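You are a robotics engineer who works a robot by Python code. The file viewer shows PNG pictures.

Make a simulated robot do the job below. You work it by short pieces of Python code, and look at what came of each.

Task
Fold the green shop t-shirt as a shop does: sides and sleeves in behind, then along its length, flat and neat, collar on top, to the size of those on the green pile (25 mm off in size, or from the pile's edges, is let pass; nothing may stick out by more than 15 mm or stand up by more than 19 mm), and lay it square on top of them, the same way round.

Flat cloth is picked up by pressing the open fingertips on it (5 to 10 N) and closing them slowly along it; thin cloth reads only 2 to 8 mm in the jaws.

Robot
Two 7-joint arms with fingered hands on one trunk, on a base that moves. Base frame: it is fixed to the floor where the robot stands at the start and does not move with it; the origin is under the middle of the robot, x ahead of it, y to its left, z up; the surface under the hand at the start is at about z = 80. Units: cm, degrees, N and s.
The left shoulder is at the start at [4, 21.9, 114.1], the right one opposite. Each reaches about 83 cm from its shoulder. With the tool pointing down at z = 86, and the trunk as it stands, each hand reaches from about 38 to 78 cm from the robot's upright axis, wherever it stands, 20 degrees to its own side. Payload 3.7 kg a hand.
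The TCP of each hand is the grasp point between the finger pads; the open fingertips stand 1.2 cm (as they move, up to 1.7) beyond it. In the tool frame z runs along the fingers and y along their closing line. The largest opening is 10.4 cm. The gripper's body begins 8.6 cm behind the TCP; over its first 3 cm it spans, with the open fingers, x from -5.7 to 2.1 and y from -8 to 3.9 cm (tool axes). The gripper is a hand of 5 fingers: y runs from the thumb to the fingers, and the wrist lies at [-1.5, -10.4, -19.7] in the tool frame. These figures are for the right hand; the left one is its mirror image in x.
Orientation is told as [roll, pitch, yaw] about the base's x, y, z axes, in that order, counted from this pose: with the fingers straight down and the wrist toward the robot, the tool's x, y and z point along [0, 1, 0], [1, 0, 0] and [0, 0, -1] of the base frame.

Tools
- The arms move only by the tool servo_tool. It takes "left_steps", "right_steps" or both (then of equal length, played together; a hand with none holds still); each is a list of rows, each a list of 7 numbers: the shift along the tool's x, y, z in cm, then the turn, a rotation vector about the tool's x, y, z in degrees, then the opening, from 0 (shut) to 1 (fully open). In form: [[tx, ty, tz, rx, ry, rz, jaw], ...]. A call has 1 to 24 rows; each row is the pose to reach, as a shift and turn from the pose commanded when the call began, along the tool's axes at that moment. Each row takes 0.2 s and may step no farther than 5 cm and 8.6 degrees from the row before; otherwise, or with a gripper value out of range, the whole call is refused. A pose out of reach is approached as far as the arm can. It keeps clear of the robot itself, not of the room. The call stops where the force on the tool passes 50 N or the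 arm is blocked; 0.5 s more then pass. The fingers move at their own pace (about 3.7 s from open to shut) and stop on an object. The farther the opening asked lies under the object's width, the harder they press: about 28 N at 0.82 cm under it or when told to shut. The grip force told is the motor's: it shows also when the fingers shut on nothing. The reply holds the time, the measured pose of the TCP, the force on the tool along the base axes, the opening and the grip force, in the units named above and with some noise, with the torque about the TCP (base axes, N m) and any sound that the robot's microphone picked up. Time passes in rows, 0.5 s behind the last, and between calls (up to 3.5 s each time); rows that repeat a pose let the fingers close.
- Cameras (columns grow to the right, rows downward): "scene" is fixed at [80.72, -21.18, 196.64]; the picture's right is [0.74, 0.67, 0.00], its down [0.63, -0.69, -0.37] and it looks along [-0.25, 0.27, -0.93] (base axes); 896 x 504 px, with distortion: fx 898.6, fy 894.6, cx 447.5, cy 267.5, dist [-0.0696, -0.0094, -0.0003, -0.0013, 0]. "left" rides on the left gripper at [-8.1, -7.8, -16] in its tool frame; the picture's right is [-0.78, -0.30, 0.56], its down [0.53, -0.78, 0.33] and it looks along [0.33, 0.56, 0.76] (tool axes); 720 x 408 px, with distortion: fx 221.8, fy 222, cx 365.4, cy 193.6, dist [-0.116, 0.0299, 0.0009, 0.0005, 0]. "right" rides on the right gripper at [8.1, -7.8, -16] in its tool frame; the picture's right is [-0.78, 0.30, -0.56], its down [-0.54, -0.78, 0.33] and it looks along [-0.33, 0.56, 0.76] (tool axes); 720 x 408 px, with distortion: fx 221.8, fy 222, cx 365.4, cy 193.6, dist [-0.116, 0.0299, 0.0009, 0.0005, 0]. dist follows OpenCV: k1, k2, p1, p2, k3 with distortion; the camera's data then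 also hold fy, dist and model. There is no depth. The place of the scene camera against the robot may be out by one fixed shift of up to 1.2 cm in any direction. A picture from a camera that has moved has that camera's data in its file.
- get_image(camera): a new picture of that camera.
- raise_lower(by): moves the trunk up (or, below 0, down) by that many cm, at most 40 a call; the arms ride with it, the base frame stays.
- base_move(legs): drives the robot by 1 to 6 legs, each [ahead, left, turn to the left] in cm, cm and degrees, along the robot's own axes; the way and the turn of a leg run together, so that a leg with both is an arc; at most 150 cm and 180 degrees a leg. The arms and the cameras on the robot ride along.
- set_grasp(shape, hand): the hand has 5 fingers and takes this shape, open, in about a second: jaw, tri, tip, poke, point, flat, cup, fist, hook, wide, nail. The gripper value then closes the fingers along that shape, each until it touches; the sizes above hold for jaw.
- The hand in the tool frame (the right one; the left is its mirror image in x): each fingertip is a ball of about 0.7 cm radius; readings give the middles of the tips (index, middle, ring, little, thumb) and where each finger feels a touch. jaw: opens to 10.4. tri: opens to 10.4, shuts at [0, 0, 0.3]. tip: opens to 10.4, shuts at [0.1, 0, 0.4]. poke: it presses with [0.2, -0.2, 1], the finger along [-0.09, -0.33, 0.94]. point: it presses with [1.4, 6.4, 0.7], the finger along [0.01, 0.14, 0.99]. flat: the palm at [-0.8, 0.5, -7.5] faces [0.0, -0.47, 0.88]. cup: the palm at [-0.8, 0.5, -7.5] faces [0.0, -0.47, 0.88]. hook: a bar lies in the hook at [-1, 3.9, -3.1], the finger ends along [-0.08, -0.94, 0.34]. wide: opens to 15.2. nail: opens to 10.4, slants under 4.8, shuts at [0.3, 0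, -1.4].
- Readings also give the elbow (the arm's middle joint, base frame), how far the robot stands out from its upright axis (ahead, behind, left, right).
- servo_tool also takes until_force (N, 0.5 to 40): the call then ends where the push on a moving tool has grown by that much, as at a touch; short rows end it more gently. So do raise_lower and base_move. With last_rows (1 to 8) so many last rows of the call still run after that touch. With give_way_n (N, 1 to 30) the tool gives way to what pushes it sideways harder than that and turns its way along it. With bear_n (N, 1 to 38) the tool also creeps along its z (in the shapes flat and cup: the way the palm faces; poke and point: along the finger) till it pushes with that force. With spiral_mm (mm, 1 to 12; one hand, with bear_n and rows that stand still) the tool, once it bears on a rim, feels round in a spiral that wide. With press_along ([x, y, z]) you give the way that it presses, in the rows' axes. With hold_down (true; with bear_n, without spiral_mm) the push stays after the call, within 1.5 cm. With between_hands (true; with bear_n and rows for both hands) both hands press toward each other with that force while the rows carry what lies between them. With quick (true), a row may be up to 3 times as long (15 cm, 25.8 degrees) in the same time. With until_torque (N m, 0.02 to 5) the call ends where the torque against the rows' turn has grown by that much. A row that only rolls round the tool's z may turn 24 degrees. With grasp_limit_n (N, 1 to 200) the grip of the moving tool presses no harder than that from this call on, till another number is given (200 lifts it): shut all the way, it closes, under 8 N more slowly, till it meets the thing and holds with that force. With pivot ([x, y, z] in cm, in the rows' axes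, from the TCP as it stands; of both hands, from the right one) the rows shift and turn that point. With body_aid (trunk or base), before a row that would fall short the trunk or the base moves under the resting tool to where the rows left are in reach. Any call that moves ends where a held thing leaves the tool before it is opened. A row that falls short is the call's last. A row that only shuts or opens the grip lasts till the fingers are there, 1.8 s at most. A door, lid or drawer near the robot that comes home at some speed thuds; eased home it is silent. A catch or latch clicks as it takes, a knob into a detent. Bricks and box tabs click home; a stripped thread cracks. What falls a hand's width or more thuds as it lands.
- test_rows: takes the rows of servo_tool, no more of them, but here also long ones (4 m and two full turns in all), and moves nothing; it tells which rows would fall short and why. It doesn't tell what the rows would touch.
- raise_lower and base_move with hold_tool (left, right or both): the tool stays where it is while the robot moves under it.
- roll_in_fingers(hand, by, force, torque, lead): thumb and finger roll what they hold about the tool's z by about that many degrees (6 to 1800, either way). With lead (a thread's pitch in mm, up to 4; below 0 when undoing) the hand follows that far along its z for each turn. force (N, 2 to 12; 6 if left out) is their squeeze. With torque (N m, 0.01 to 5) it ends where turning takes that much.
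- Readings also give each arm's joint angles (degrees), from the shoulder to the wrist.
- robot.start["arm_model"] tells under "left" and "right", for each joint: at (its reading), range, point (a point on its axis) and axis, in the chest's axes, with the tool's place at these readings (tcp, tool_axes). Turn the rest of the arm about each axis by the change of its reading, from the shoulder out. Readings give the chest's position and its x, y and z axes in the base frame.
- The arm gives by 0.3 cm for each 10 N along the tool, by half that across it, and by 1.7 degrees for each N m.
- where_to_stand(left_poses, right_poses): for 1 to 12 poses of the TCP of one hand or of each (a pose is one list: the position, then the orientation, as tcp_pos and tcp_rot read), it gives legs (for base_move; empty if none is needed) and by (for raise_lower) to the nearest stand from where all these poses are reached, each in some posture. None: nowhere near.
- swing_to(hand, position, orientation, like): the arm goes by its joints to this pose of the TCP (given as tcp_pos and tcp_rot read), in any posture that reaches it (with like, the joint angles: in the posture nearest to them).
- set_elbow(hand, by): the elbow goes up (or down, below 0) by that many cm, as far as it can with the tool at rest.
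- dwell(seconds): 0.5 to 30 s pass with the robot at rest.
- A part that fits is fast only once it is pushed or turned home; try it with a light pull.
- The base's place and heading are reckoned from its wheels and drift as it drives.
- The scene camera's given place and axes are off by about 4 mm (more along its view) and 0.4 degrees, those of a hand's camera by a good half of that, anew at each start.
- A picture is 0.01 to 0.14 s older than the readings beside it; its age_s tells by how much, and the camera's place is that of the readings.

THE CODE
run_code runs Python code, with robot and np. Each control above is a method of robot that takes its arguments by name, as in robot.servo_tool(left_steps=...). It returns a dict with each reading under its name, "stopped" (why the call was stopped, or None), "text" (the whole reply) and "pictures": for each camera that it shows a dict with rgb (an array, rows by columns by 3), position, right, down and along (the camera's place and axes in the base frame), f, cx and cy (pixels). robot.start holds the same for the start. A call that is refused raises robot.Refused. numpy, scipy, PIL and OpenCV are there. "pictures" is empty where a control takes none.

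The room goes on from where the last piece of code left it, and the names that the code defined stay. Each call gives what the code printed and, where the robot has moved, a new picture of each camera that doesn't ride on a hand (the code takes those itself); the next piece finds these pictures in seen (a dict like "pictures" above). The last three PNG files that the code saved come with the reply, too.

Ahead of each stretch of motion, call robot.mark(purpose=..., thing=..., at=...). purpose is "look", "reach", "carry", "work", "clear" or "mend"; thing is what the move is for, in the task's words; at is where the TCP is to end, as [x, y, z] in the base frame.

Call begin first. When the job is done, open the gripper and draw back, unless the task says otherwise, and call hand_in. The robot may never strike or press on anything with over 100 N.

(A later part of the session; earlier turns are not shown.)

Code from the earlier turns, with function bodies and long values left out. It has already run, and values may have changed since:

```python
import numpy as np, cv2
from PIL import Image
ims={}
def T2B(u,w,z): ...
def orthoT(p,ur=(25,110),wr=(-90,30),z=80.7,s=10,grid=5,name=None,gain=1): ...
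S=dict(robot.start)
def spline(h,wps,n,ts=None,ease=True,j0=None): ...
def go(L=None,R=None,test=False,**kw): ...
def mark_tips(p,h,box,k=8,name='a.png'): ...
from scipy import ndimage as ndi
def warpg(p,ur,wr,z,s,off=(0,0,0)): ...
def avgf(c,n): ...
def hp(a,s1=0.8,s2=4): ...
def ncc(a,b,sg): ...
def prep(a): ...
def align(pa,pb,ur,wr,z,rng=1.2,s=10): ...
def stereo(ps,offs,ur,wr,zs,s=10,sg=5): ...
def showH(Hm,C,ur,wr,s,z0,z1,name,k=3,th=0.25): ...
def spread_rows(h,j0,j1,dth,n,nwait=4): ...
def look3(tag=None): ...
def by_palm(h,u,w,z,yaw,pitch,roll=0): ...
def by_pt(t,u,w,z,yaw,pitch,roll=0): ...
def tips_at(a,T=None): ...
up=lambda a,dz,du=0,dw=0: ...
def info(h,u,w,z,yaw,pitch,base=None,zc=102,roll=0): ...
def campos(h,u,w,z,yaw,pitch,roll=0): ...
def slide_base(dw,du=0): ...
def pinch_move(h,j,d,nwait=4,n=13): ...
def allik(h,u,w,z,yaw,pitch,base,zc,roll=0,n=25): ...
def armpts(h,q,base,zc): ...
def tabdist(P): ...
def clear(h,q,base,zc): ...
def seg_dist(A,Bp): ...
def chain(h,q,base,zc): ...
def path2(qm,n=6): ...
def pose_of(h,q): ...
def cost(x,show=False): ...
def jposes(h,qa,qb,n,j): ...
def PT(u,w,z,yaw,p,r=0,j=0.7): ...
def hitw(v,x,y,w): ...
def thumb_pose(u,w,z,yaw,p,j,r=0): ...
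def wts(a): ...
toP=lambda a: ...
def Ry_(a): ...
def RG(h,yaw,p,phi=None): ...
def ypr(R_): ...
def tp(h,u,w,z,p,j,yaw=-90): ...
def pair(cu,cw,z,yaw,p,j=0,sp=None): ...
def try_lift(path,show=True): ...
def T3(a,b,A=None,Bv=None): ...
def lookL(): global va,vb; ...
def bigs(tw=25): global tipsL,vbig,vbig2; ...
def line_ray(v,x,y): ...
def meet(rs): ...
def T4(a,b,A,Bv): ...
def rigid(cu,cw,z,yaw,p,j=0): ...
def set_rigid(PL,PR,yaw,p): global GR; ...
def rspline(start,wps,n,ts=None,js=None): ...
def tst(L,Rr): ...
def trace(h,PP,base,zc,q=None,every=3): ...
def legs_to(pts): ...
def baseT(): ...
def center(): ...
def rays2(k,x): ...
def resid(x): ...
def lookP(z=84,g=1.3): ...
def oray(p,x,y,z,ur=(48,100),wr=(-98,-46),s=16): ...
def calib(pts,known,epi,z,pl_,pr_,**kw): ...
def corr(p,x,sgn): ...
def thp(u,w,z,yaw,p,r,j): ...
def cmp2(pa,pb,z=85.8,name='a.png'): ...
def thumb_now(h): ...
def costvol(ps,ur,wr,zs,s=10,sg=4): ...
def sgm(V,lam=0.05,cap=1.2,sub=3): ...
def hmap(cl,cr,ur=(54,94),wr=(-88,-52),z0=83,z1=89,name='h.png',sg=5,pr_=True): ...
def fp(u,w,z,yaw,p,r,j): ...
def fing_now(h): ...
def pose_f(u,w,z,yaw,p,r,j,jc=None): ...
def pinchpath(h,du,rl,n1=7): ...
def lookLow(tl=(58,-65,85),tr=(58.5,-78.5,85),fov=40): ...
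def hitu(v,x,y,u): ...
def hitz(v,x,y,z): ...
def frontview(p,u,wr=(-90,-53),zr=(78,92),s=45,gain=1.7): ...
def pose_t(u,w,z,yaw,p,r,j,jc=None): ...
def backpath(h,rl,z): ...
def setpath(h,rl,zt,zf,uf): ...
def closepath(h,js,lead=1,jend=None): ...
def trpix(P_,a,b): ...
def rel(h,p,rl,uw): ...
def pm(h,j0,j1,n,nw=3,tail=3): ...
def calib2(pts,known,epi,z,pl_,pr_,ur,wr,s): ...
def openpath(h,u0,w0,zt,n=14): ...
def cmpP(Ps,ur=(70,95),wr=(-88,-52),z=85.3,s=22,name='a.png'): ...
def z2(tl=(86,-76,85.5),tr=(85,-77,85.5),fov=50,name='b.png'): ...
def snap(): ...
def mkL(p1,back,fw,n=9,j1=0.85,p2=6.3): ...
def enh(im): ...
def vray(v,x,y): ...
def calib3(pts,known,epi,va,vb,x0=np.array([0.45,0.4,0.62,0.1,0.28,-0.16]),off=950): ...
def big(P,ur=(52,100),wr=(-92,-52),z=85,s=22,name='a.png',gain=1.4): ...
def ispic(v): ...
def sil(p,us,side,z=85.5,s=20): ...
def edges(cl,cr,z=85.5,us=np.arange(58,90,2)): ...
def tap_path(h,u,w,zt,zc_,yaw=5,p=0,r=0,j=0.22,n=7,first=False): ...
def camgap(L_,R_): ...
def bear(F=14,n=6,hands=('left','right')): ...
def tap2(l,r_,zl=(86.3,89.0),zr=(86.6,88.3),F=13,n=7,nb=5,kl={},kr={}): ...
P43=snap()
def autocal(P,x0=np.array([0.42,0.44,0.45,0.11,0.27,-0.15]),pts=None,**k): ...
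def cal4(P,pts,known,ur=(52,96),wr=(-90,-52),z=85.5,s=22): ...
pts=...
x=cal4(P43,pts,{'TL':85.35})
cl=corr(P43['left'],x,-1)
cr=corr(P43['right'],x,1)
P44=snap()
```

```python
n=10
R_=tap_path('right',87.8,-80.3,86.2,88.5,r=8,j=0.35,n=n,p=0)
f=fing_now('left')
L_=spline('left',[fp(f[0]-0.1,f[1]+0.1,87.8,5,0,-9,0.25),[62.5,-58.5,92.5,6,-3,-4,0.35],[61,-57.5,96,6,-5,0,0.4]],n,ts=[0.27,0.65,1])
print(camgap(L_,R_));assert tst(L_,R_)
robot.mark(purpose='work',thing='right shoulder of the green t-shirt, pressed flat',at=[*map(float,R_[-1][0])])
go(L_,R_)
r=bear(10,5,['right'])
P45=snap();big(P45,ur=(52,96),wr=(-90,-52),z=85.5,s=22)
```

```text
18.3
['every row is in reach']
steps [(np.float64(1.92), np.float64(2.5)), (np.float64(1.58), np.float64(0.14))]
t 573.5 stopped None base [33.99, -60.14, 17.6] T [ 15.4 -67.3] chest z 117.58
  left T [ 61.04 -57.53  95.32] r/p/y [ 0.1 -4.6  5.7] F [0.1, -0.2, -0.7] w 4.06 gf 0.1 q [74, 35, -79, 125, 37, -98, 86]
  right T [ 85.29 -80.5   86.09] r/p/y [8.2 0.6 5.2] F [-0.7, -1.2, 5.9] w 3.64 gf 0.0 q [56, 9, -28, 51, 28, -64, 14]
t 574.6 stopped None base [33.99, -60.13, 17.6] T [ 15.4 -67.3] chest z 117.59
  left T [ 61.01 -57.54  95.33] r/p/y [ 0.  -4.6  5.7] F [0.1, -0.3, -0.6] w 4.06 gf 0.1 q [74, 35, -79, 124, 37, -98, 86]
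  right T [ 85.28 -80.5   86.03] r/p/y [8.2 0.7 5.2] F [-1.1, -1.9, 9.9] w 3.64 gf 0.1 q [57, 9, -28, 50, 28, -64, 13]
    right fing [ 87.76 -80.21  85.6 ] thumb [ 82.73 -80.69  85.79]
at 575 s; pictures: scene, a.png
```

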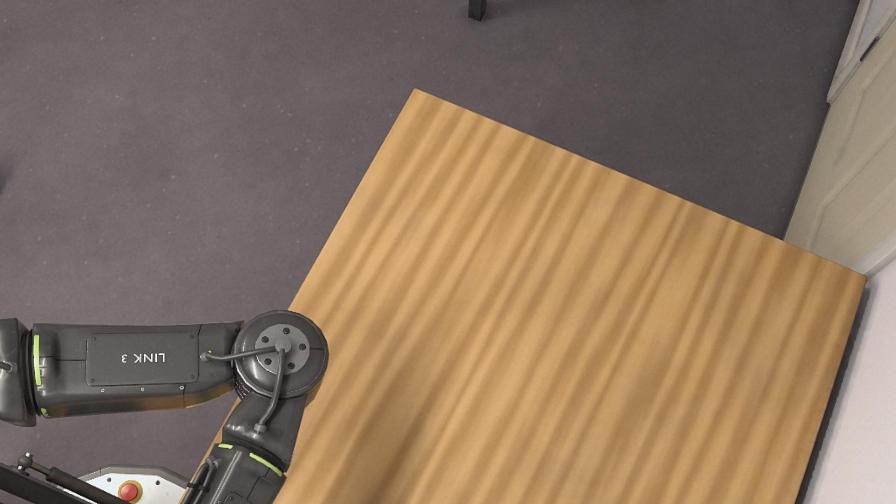

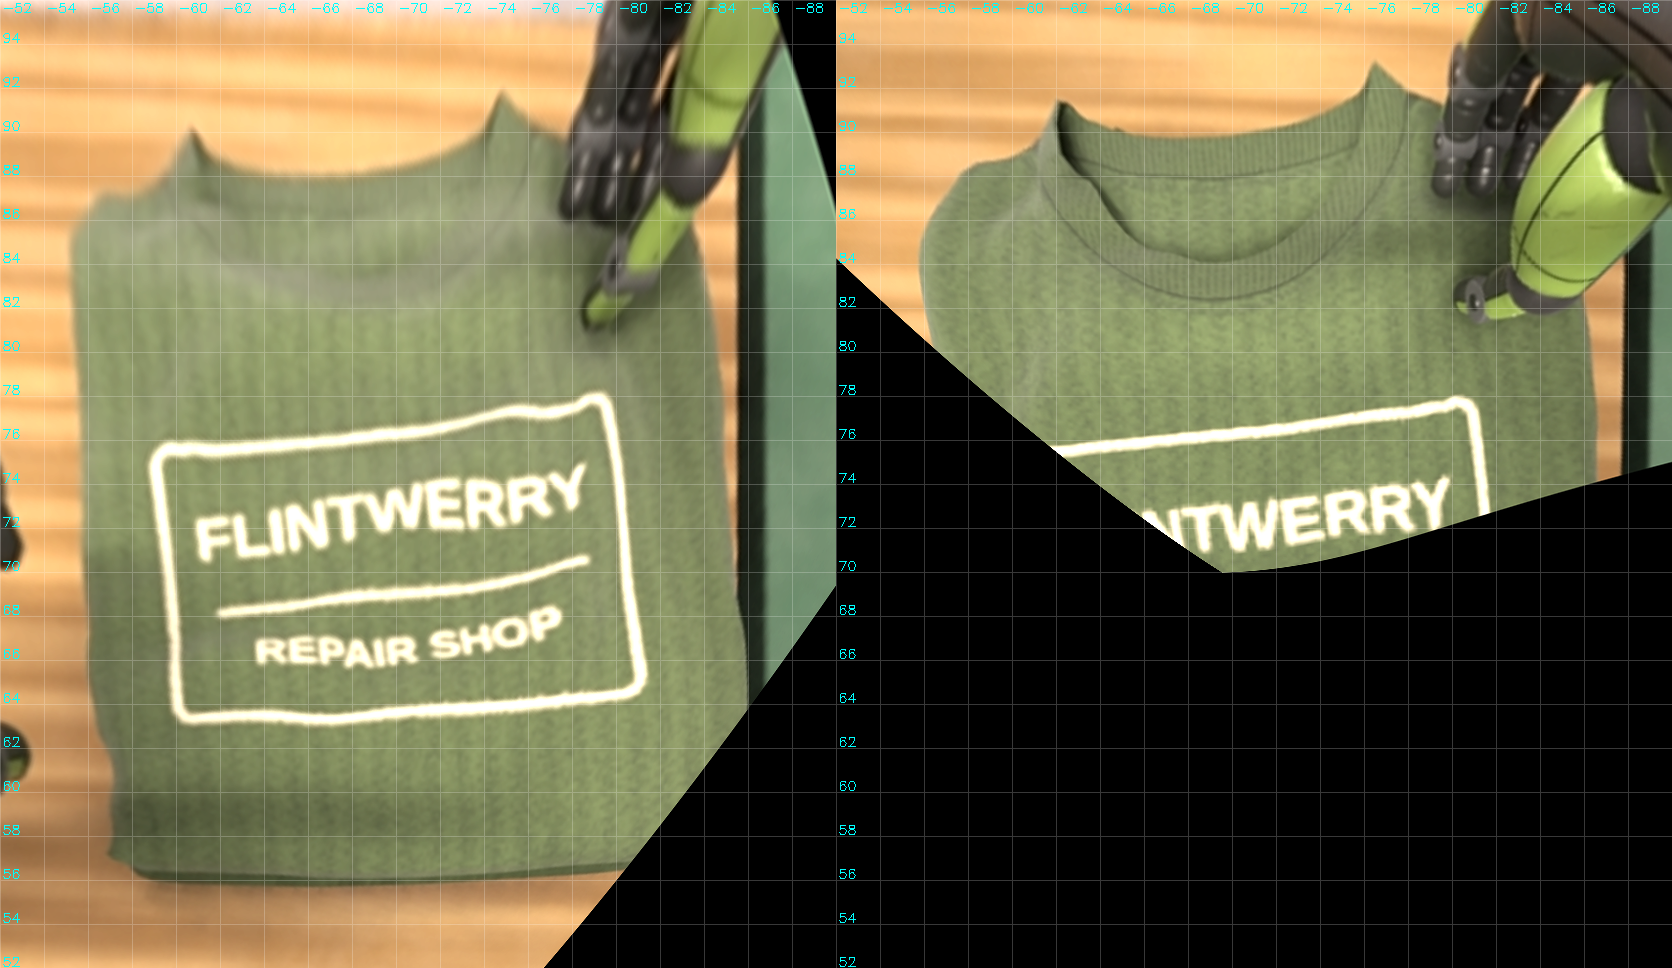

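```python
n=18
f=fing_now('right')
R_=spline('right',[fp(f[0]-0.1,f[1]-0.1,88.0,5,0,7.5,0.35),[79,-82.5,92.5,6,-2,4,0.55],[69,-85,95.3,6,-4,1,0.85],[61.5,-86,96,6,-5,0,1.0]],n,ts=[0.14,0.38,0.7,1])
L_=spline('left',[[60,-57.5,96.3,6,-5,0,1.0]],n)
print(camgap(L_,R_));assert tst(L_,R_)
robot.mark(purpose='clear',thing='green t-shirt on the green pile',at=[*map(float,R_[-1][0])])
go(L_,R_)
lookP(85.5);P46=dict(ims);big(P46)
```

```text
12.4
['every row is in reach']
steps [(np.float64(0.09), np.float64(0.03)), (np.float64(2.51), np.float64(1.35))]
t 578.5 stopped None base [33.99, -60.13, 17.6] T [ 15.4 -67.3] chest z 117.59
  left T [ 60.1  -57.53  96.37] r/p/y [ 0.1 -4.6  6.2] F [0.1, -0.6, -0.4] w 9.67 gf 0.0 q [74, 35, -78, 127, 39, -100, 87]
  right T [ 61.43 -85.97  95.43] r/p/y [ 0.  -4.9  5.8] F [0.1, -0.4, 0.1] w 9.65 gf 0.1 q [29, 31, -21, 129, 27, -102, 32]
at 580 s; pictures: scene, left.png, right.png, a.png
```

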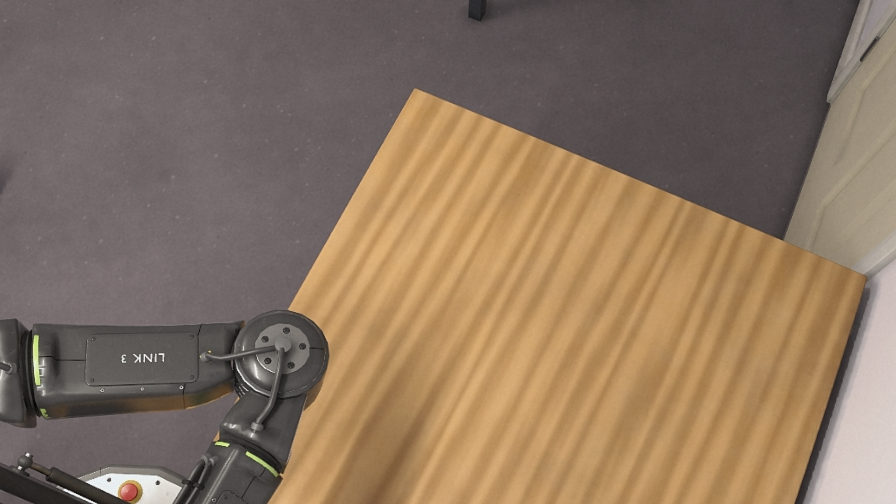

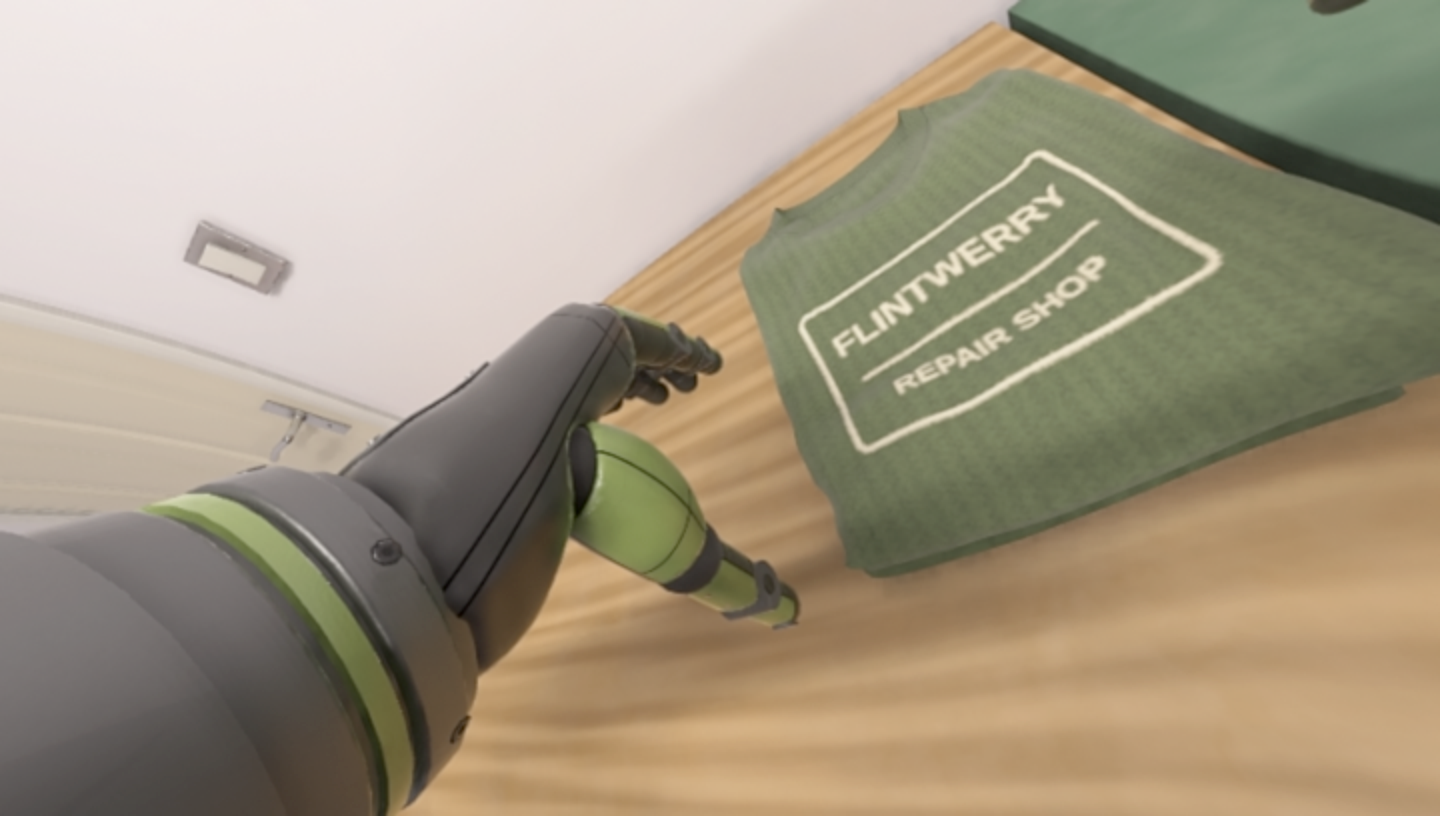

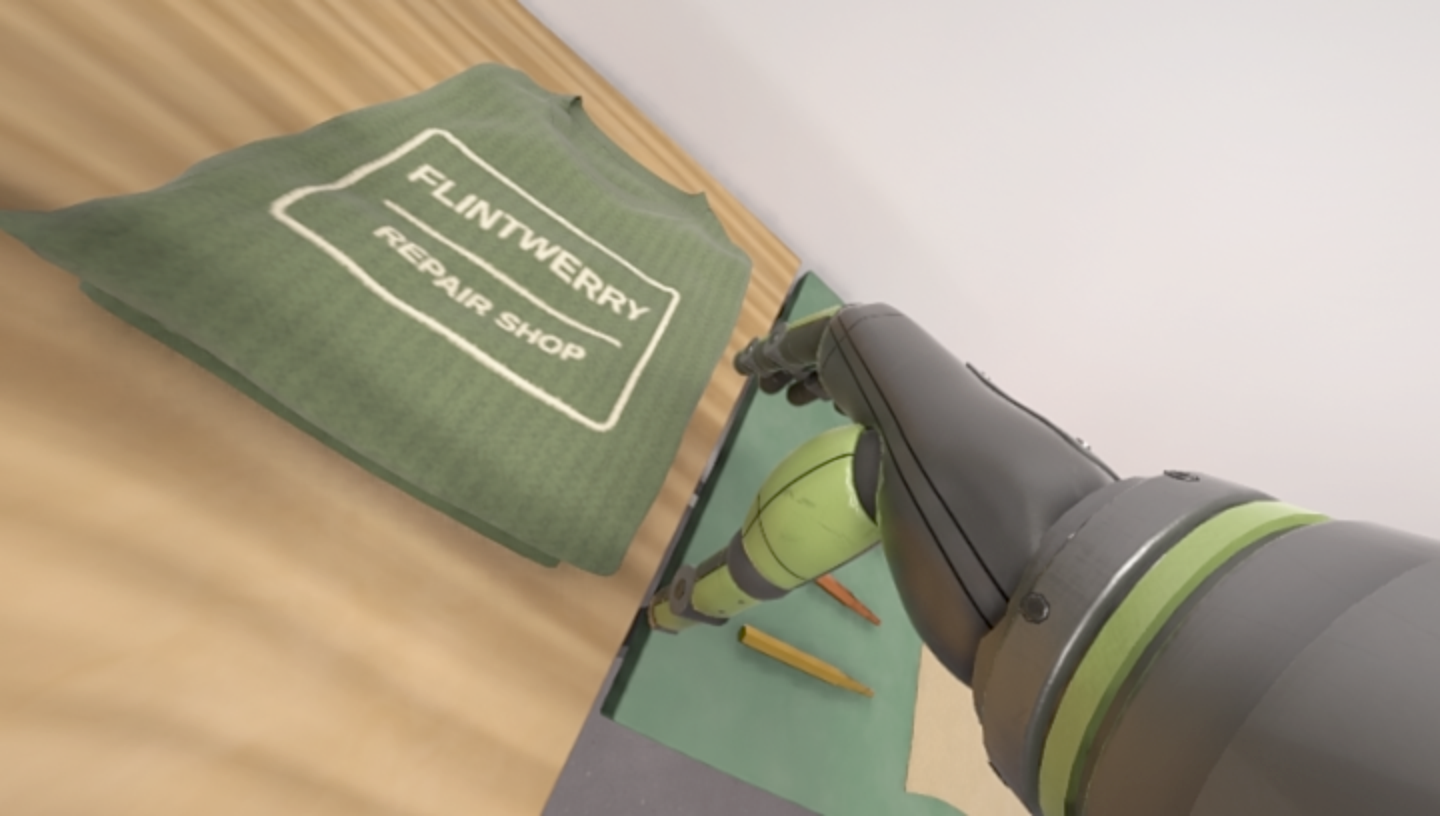

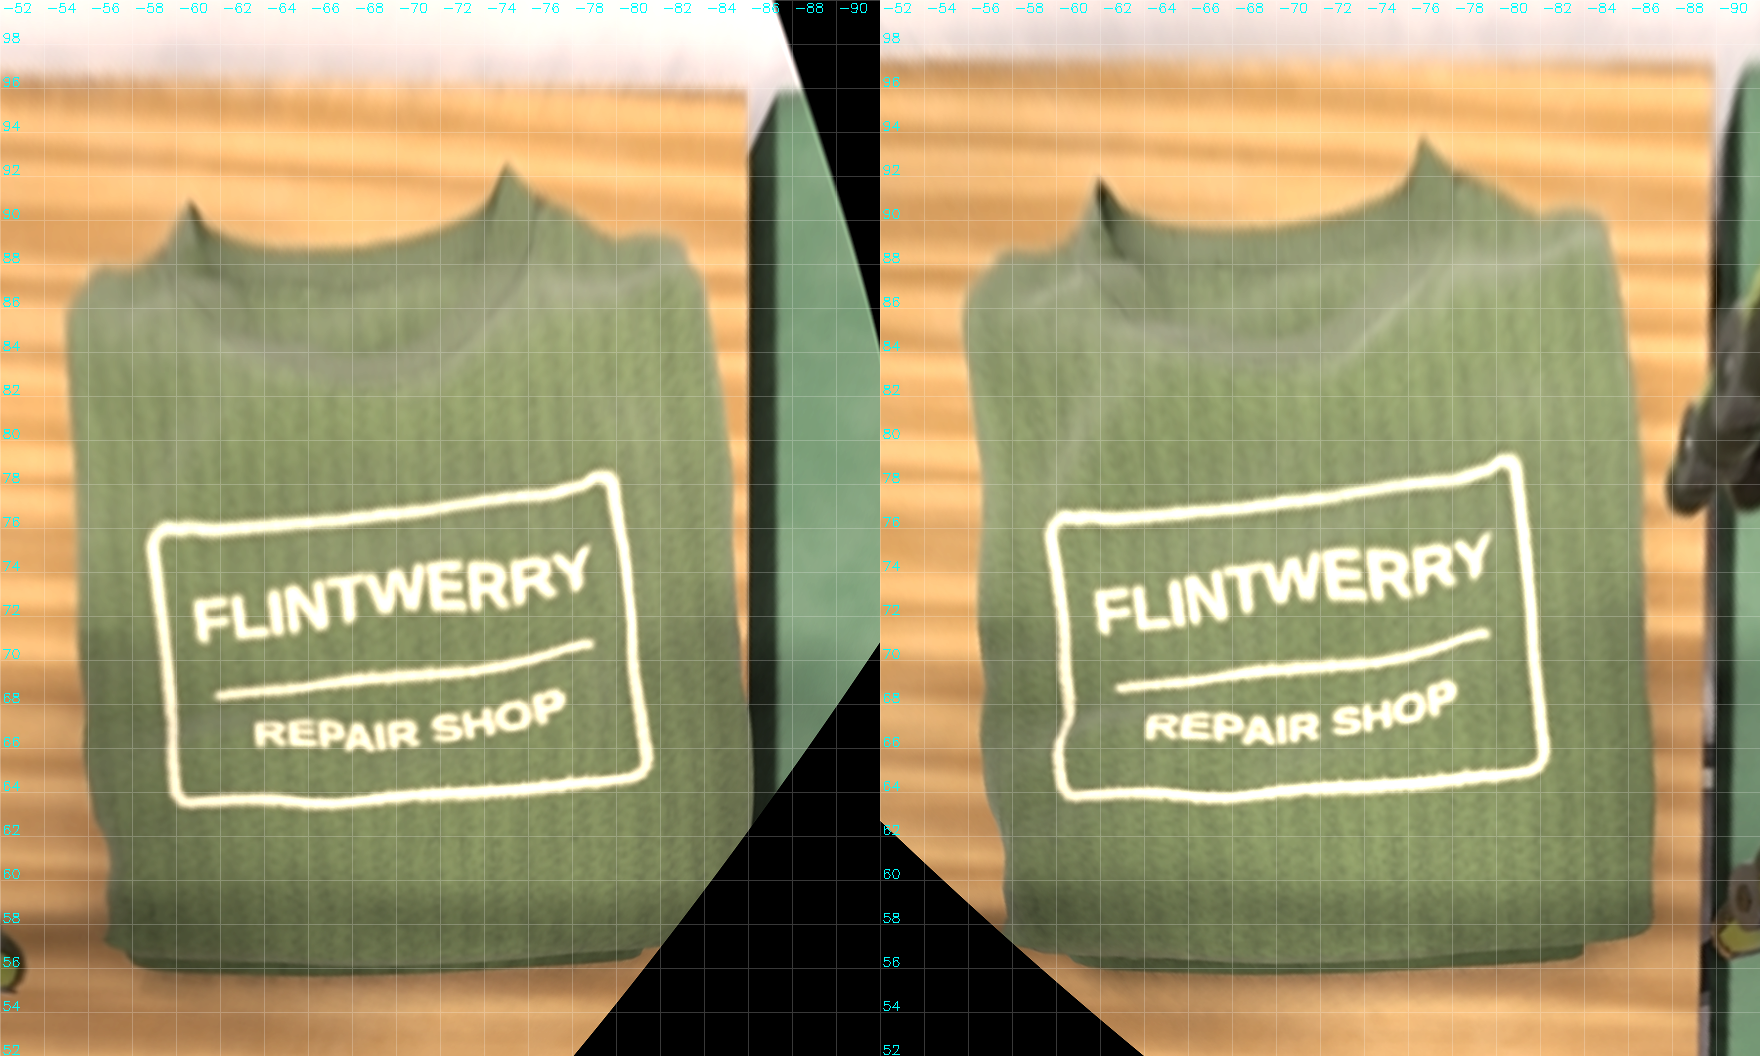

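```python
pts={'tc':((747,92),(1715,63)),'TL':((158,529),(1057,520)),'TR':((607,477),(1511,461)),'BL':((180,799),(1067,793)),'BR':((645,771),(1541,765)),'tipL':((190,201),(1098,178)),'tipR':((506,163),(1423,136)),'l1':((217,696),(1119,688)),'l2':((591,644),(1487,633))}
x=calib2(pts,{'tc':80.4},[k for k in pts if k!='tc'],85,P46['left'],P46['right'],(52,100),(-92,-52),22)
cl=corr(P46['left'],x,-1);cr=corr(P46['right'],x,1)
Hm,C=hmap(cl,cr,ur=(54,94),wr=(-90,-52))
def sil(p,us,side,z=85.5,s=20):
    wr=(-89,-51)
    im=ndi.gaussian_filter(orthoT(p,(54,96),wr,z=z,s=s,grid=0).astype(float),(2,1,0))
    f=(im[...,0]-im[...,1])/(im[...,0]+im[...,1]+1);ok_=im.sum(2)>20;out=[]
    for u in us:
        r=int((96-u)*s);row=f[r];st=-1 if side=='L' else 1
        c=int((wr[1]-(-58.6 if side=='L' else -82.6))*s)
        while 0<c<len(row)-1 and row[c]<0.025 and ok_[r,c]: c+=st
        out.append(wr[1]-c/s if (0<c<len(row)-1 and ok_[r,min(len(row)-1,max(0,c+5*st))]) else np.nan)
    return np.array(out)
res=edges(cl,cr)
Image.fromarray(np.hstack([orthoT(q,(52,96),(-90,-52),z=85.6,s=24,grid=2,gain=1.5) for q in (cl,cr)])).save('a.png')
```

```text
[ 0.47  0.47  0.4   0.08  0.27 -0.17]
   tc [104.4 -90.8  80.4] 0.0
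   TL [ 75.5 -60.   85.7] 0.04
   TR [ 77.5 -79.9  86.1] 0.01
   BL [ 63.1 -61.1  86.5] 0.01
   BR [ 64.3 -81.3  86.5] 0.01
   tipL [ 91.2 -61.4  85.1] 0.03
   tipR [ 93.1 -75.9  85.1] 0.01
   l1 [ 68.3 -62.5  85.3] 0.01
   l2 [ 69.8 -78.9  86.6] 0.02
       -56   -58   -60   -62   -64   -66   -68   -70   -72   -74   -76   -78   -80   -82   -84
  90  84.5  84.2  84.6  85.2  84.5  84.6  84.5  84.5  84.5  84.6  84.8  84.9  84.9  85.1  85.1
  88  85.1  85.1  84.6  84.9  84.3  85.7  84.5  84.5  84.5  84.5  85.2  85.1  85.1  85.7  85.5
  86  85.5  85.5  85.2  85.5  84.6  84.6  84.6  84.6  84.6     .  85.5  86.0  85.8  86.3  86.1
  84  86.0  86.0  86.0  85.8  85.5  85.4  85.1  85.1  85.4  85.8  86.0  86.3  86.3  86.6  86.4
  82  85.8  86.1  86.0  86.1  86.3  86.3  86.0  86.0  85.8  86.0  86.1  86.1  86.1  86.3  86.4
  80  85.4  85.8  85.8  86.1  86.3  86.1  85.8  85.8  85.8  85.7  85.8  85.8  86.1  86.1  86.4
  78  85.1  85.7  85.7  86.1  86.0  85.7  85.5  85.5  85.7  85.5  85.7  85.8  86.3  86.3  86.4
  76  85.2  85.7  85.7  85.7  85.5  85.7  85.5  85.7  85.7  85.8  85.8  85.8  86.3  86.3  86.4
  74  85.4  85.8  85.7  85.5  85.5  85.7  85.8  86.1  86.1  86.1  86.0  86.1  86.4  86.3  86.4
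  72  85.5  85.8  85.5  85.5  85.5  85.7  85.8  86.1  86.3  85.8  86.0  86.3  86.4  86.3  86.4
  70  85.4  85.8  85.7  85.5  85.5  85.5  85.7  86.0  85.8  85.8  86.1  86.6  86.4  86.4  86.6
  68  85.4  86.0  85.7  85.5  85.5  85.7  85.7  85.7  85.7  85.8  86.4  86.7  86.4  86.4  86.7
  66  85.7  86.0  86.1  86.3  86.3  86.3  85.8  85.5  85.7  86.0  86.4  86.7  86.4  86.4  86.7
  64  85.8  86.3  86.6  86.7  86.6  86.3  86.1  86.3  86.3  86.3  86.4  86.6  86.6  86.6  86.7
  62  85.5  85.7  86.9  86.7  86.7  86.3  86.0  86.0  85.8  85.7  85.7  86.1  86.4  86.6  86.4
  60  85.1  85.8  87.0  86.9  86.7  86.1  85.7  85.4  85.4  85.4  85.8  86.1  86.3  86.3     .
  58     .     .  86.7  86.6  86.6  86.1  85.7  85.4  85.4  85.4  85.7  86.0  86.0     .     .
 58  L  -57.7  -57.7 ->  -57.7 z 85.5 | R    nan  -86.2 ->    nan z  nan | width   nan
 60  L  -57.8  -57.5 ->  -57.9 z 85.9 | R    nan  -86.2 ->    nan z  nan | width   nan
 62  L  -57.5  -57.3 ->  -57.7 z 86.0 | R    nan  -86.2 ->    nan z  nan | width   nan
 64  L  -57.0  -56.7 ->  -57.1 z 86.0 | R    nan  -86.2 ->    nan z  nan | width   nan
 66  L  -56.7  -56.5 ->  -56.8 z 85.9 | R    nan  -86.2 ->    nan z  nan | width   nan
 68  L  -56.8  -56.7 ->  -56.8 z 85.6 | R  -86.5  -85.9 ->  -85.6 z 86.7 | width  28.8
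 70  L  -56.5  -56.5 ->  -56.6 z 85.6 | R  -86.2  -85.8 ->  -85.5 z 86.4 | width  28.9
 72  L  -56.5  -56.4 ->  -56.5 z 85.7 | R  -86.0  -85.7 ->  -85.5 z 86.2 | width  29.0
 74  L  -56.5  -56.5 ->  -56.5 z 85.5 | R  -86.0  -85.7 ->  -85.5 z 86.2 | width  29.0
 76  L  -56.4  -56.5 ->  -56.3 z 85.2 | R  -85.9  -85.7 ->  -85.5 z 86.1 | width  29.2
 78  L  -56.4  -56.5 ->  -56.2 z 85.2 | R  -85.9  -85.5 ->  -85.3 z 86.3 | width  29.1
 80  L  -56.2  -56.2 ->  -56.3 z 85.6 | R  -85.7  -85.3 ->  -85.2 z 86.2 | width  28.9
 82  L  -56.1  -56.0 ->  -56.2 z 85.8 | R  -85.5  -85.1 ->  -84.9 z 86.3 | width  28.7
 84  L  -56.0  -55.7 ->  -56.3 z 86.2 | R  -85.2  -84.8 ->  -84.5 z 86.4 | width  28.2
 86  L  -56.4  -56.3 ->  -56.5 z 85.7 | R  -84.8  -84.4 ->  -84.2 z 86.4 | width  27.7
 88  L  -58.6  -58.6 ->  -58.6 z 85.5 | R  -83.9  -83.9 ->  -83.9 z 85.5 | width  25.3
at 580 s; pictures: h.png, a.png
```

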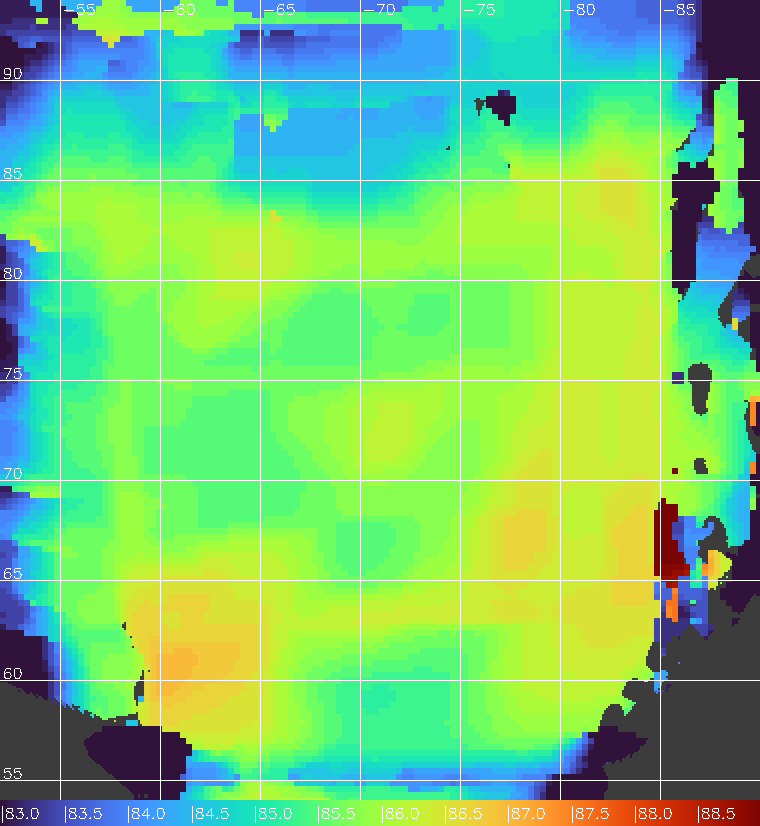

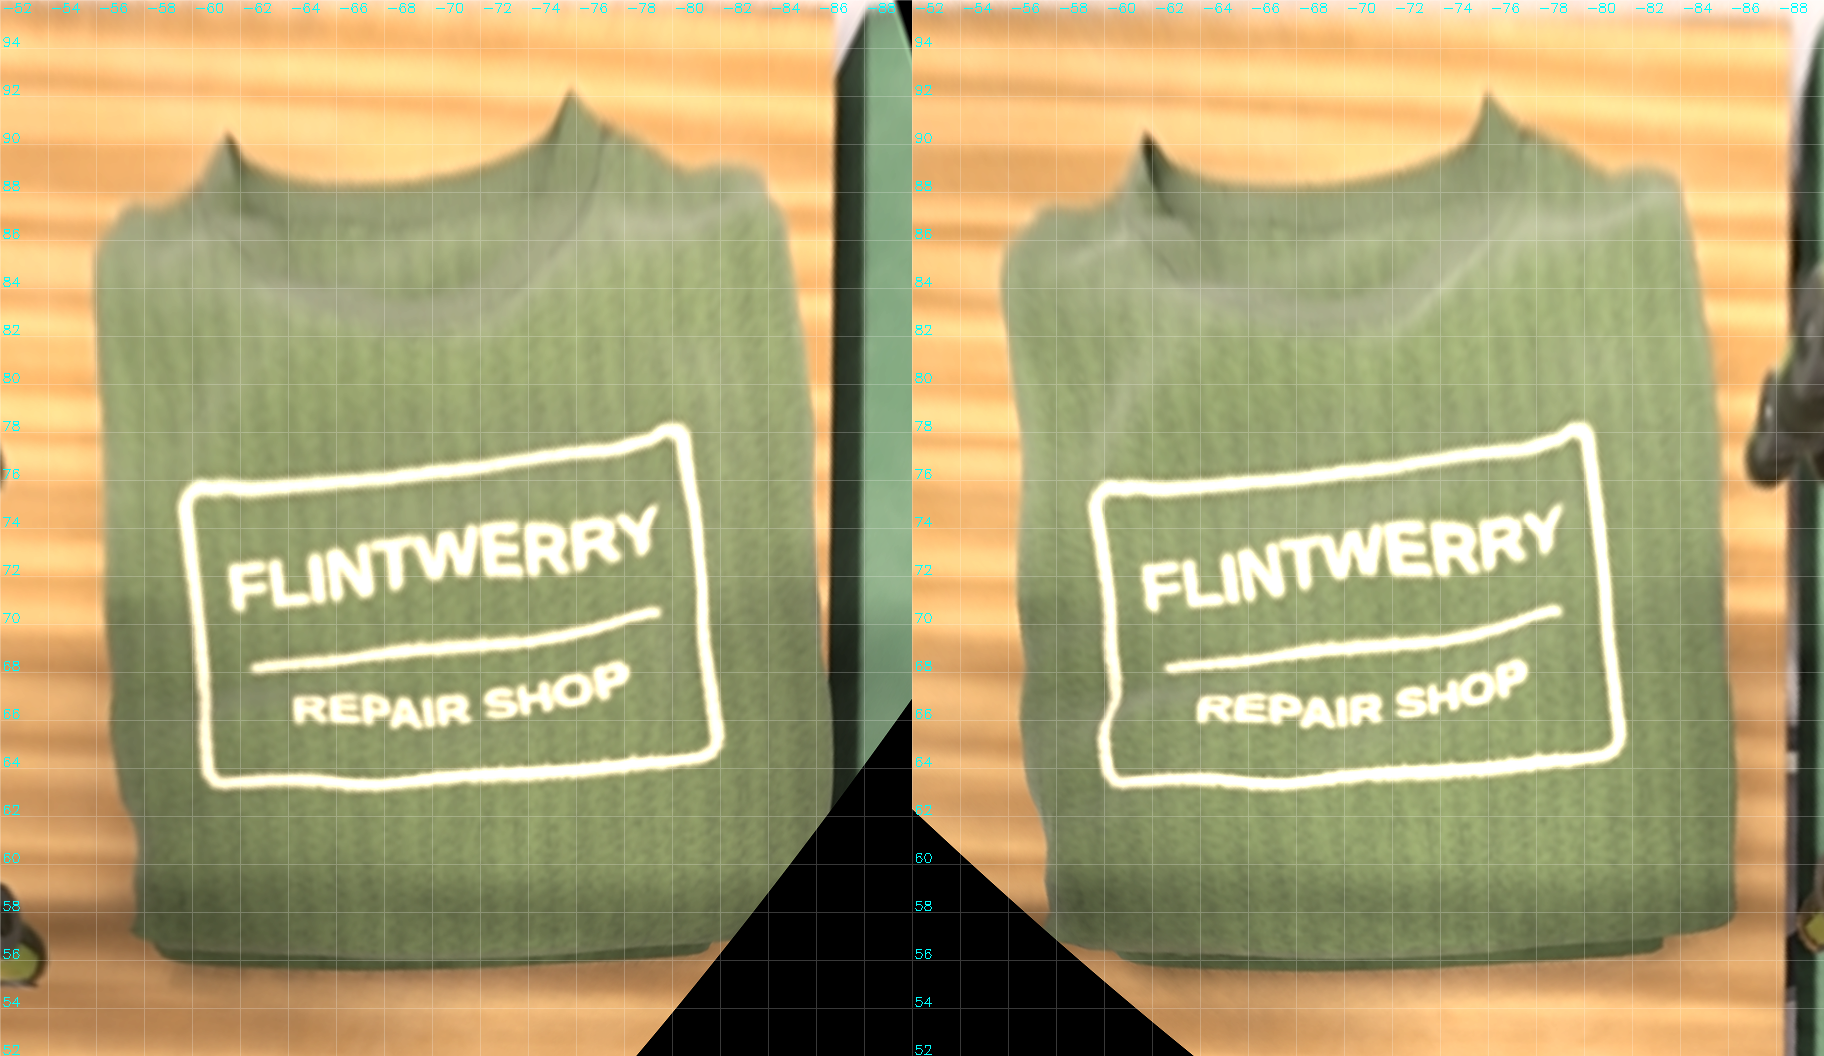

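```python
n=15
L_=spline('left',[fp(58.5,-62,92.5,5,-1,-4,0.35),fp(57.6,-64.2,88.8,5,1.5,-6,0.15),fp(57.5,-64.3,86.3,5,2,-6,0.15)],n,ts=[0.45,0.75,1])
R_=spline('right',[fp(68,-80.5,92.5,5,-1,4,0.4),fp(68.2,-77.5,88.8,5,0,6,0.22),fp(68.2,-77.3,86.6,5,0,6,0.22)],n,ts=[0.45,0.75,1])
print(camgap(L_,R_));assert tst(L_,R_)
robot.mark(purpose='work',thing='fold of the green t-shirt, creased flat',at=[*map(float,L_[-1][0])])
go(L_,R_)
print(S['left_grip_width'],S['right_grip_width'])
P47=snap();big(P47,ur=(52,96),wr=(-90,-52),z=85.5,s=22)
```

```text
8.6
['every row is in reach']
steps [(np.float64(1.47), np.float64(1.08)), (np.float64(1.58), np.float64(1.13))]
t 585.3 stopped None base [33.99, -60.13, 17.6] T [ 15.4 -67.3] chest z 117.54
  left T [ 56.01 -64.39  86.69] r/p/y [-6.3  1.6  5.1] F [0.2, -0.6, -0.3] w 1.35 gf 0.0 q [63, 27, -86, 123, 29, -94, 97]
  right T [ 66.35 -77.54  86.95] r/p/y [5.6 0.  5.2] F [-0.3, 0.0, 0.7] w 2.31 gf 0.0 q [30, 19, -31, 109, 18, -89, 34]
1.35 2.31
at 586 s; pictures: scene, a.png
```

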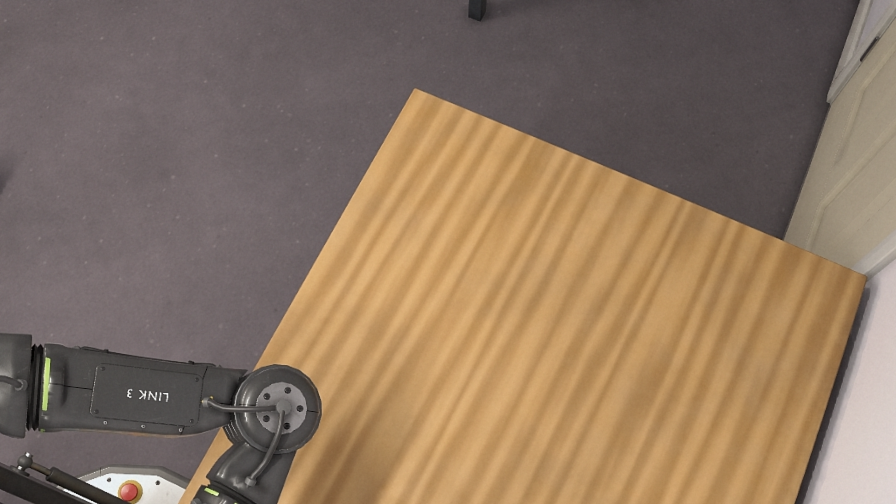

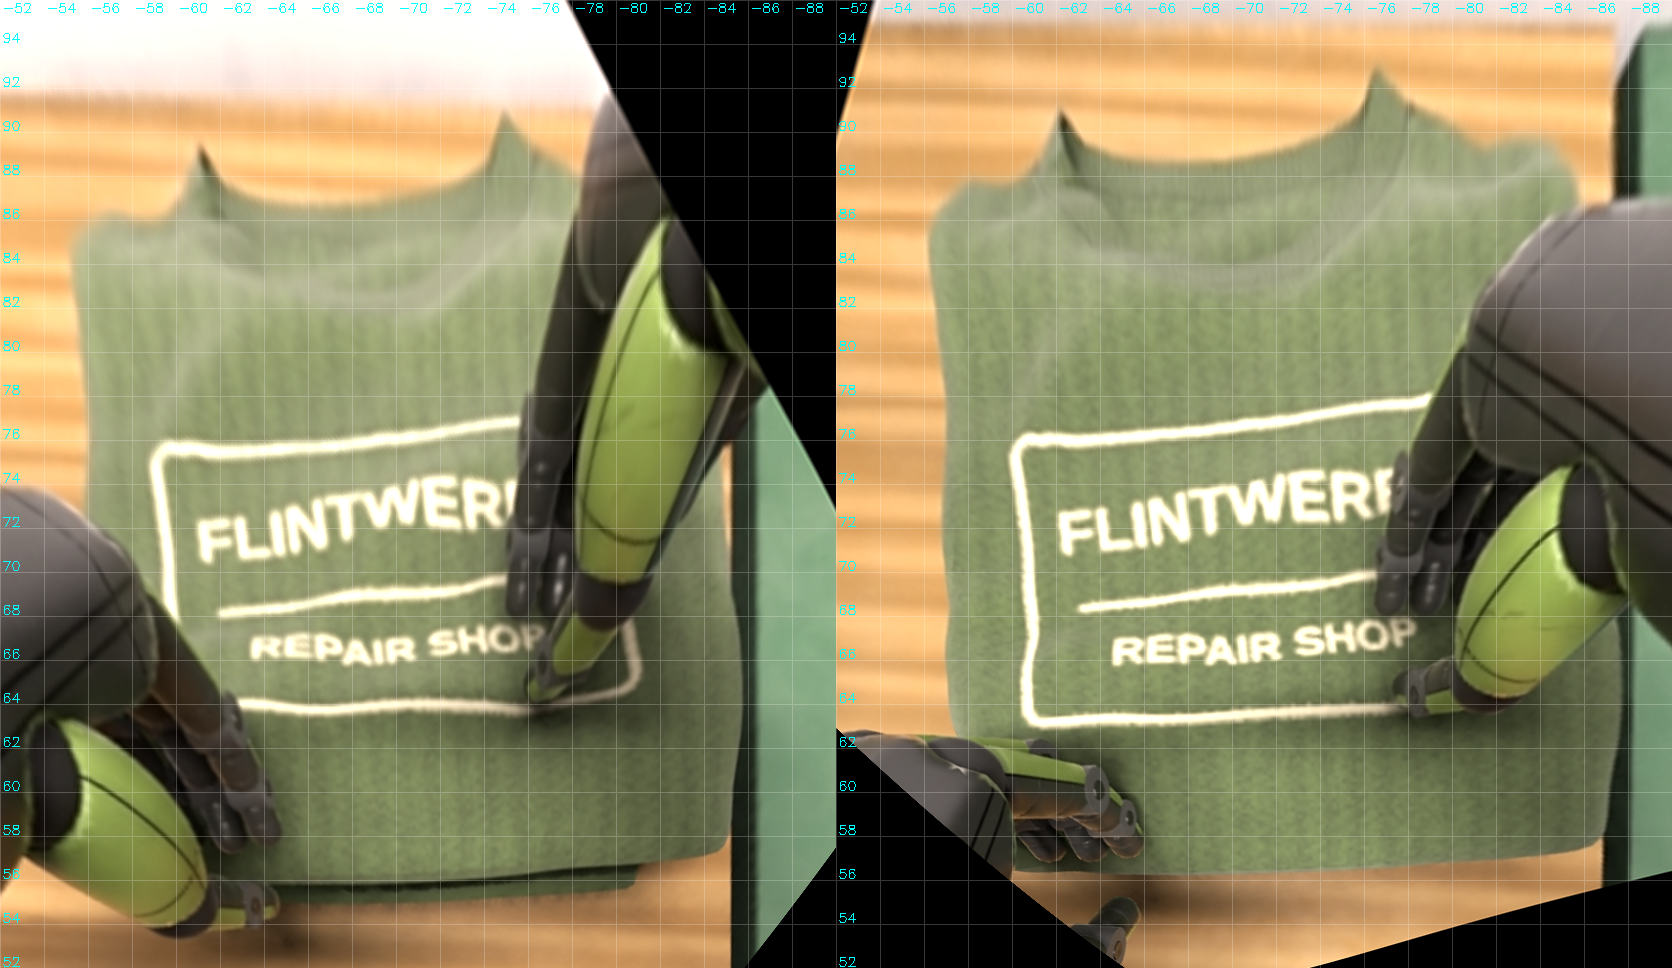

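```python
r=bear(16,8)
robot.mark(purpose='work',thing='fold of the green t-shirt, creased flat',at=[*map(float,T2B(56.3,-60.9,85.9))])
r=tap2((57.7,-60.8),(66.8,-82.4),zl=(86.3,88.2),zr=(86.6,88.3),n=8,F=16,nb=7,kl=dict(r=-8,j=0.15,p=2),kr=dict(j=0.22,r=9))
P48=snap();big(P48,ur=(52,96),wr=(-90,-52),z=85.5,s=22)
```

```text
t 588.3 stopped None base [33.99, -60.13, 17.6] T [ 15.4 -67.3] chest z 117.54
  left T [ 56.13 -64.61  85.47] r/p/y [-6.1  0.4  5.3] F [-1.4, 2.2, 16.5] w 1.43 gf 0.0 q [62, 27, -87, 121, 26, -93, 97]
  right T [ 66.42 -77.38  86.13] r/p/y [ 5.6 -1.2  5. ] F [0.5, -3.1, 15.7] w 2.29 gf 0.0 q [29, 19, -31, 108, 17, -86, 34]
    left fing [ 57.6  -64.52  85.06] thumb [ 54.62 -64.78  85.21]
    right fing [ 68.25 -77.18  85.77] thumb [ 64.55 -77.52  85.82]
['every row is in reach']
steps [(np.float64(1.54), np.float64(1.0)), (np.float64(2.21), np.float64(1.44))]
t 590.4 stopped None base [33.99, -60.13, 17.6] T [ 15.4 -67.3] chest z 117.63
  left T [ 56.16 -60.86  85.99] r/p/y [-8.   3.   4.7] F [0.5, -0.6, 2.5] w 1.48 gf 0.1 q [61, 36, -84, 125, 30, -87, 94]
  right T [ 65.   -82.54  86.34] r/p/y [9.1 0.6 5.2] F [0.6, 1.8, 5.8] w 2.29 gf 0.1 q [24, 26, -23, 112, 26, -85, 31]
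t 592.4 stopped None base [33.99, -60.13, 17.6] T [ 15.4 -67.3] chest z 117.65
  left T [ 56.23 -61.01  85.56] r/p/y [-8.2  2.   4.8] F [-1.6, 1.6, 16.8] w 1.35 gf 0.0 q [60, 35, -85, 124, 28, -87, 94]
  right T [ 65.03 -82.44  86.15] r/p/y [ 9.2 -0.1  5.1] F [1.2, -0.2, 16.3] w 2.29 gf 0.2 q [24, 26, -23, 112, 26, -84, 31]
    left fing [ 57.69 -60.94  85.11] thumb [ 54.71 -61.17  85.35]
    right fing [ 66.85 -82.22  85.76] thumb [ 63.15 -82.57  85.88]
at 594 s; pictures: scene, a.png
```

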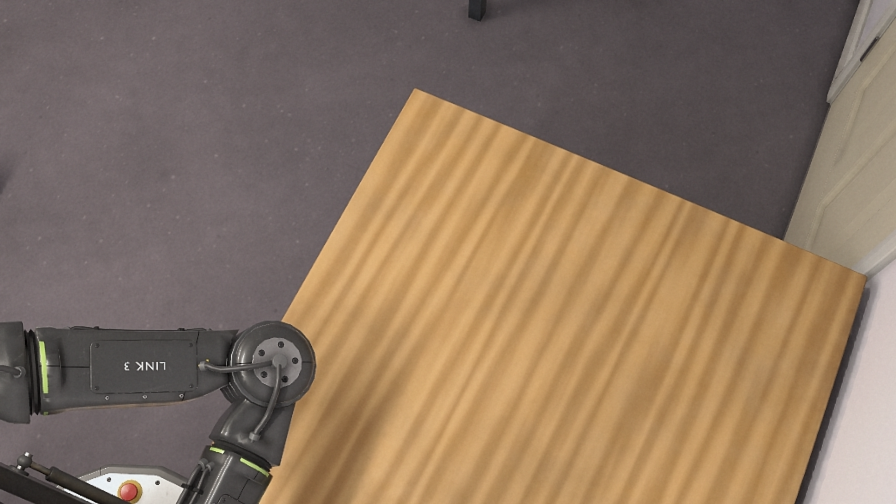

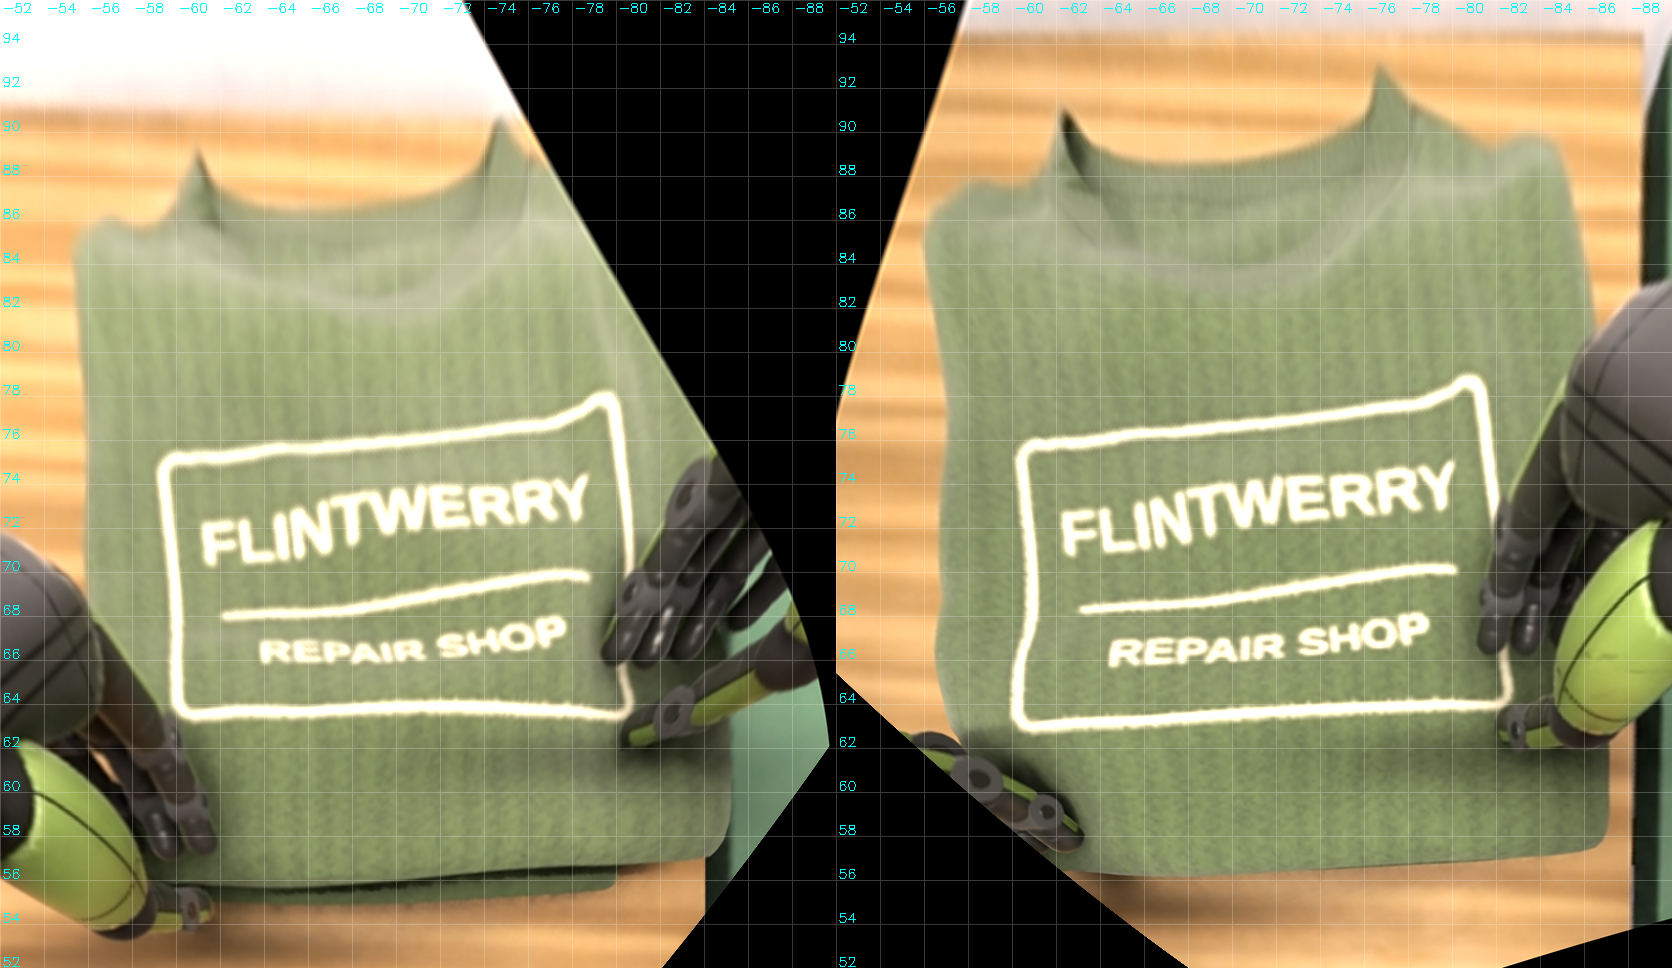

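```python
n=12
f=fing_now('right');g=fing_now('left')
R_=spline('right',[fp(f[0],f[1]-0.1,88.2,5,0,8.5,0.22),[63.3,-84.5,92.5,6,-3,4,0.6],[61.5,-86,96.3,6,-5,0,1.0]],n,ts=[0.25,0.6,1])
L_=spline('left',[fp(g[0],g[1]+0.1,88.0,5,1.5,-7.5,0.15),[58,-59,92.5,6,-2,-4,0.6],[60,-57.5,96.5,6,-5,0,1.0]],n,ts=[0.25,0.6,1])
print(camgap(L_,R_));assert tst(L_,R_)
robot.mark(purpose='clear',thing='green t-shirt on the green pile',at=[*map(float,R_[-1][0])])
go(L_,R_)
lookP(85.5);P49=dict(ims);big(P49)
```

```text
12.2
['every row is in reach']
steps [(np.float64(1.68), np.float64(1.9)), (np.float64(1.66), np.float64(2.16))]
t 597.0 stopped None base [33.99, -60.13, 17.6] T [ 15.4 -67.3] chest z 117.58
  left T [ 60.19 -57.61  95.48] r/p/y [ 0.1 -3.7  5.7] F [0.0, -0.4, -0.5] w 10.11 gf 0.1 q [73, 35, -79, 126, 39, -99, 86]
  right T [ 61.59 -85.97  95.41] r/p/y [ 0.3 -3.6  6.2] F [-0.1, -0.2, 0.1] w 9.96 gf 0.1 q [30, 31, -21, 128, 28, -102, 32]
at 597 s; pictures: scene, left.png, right.png, a.png
```

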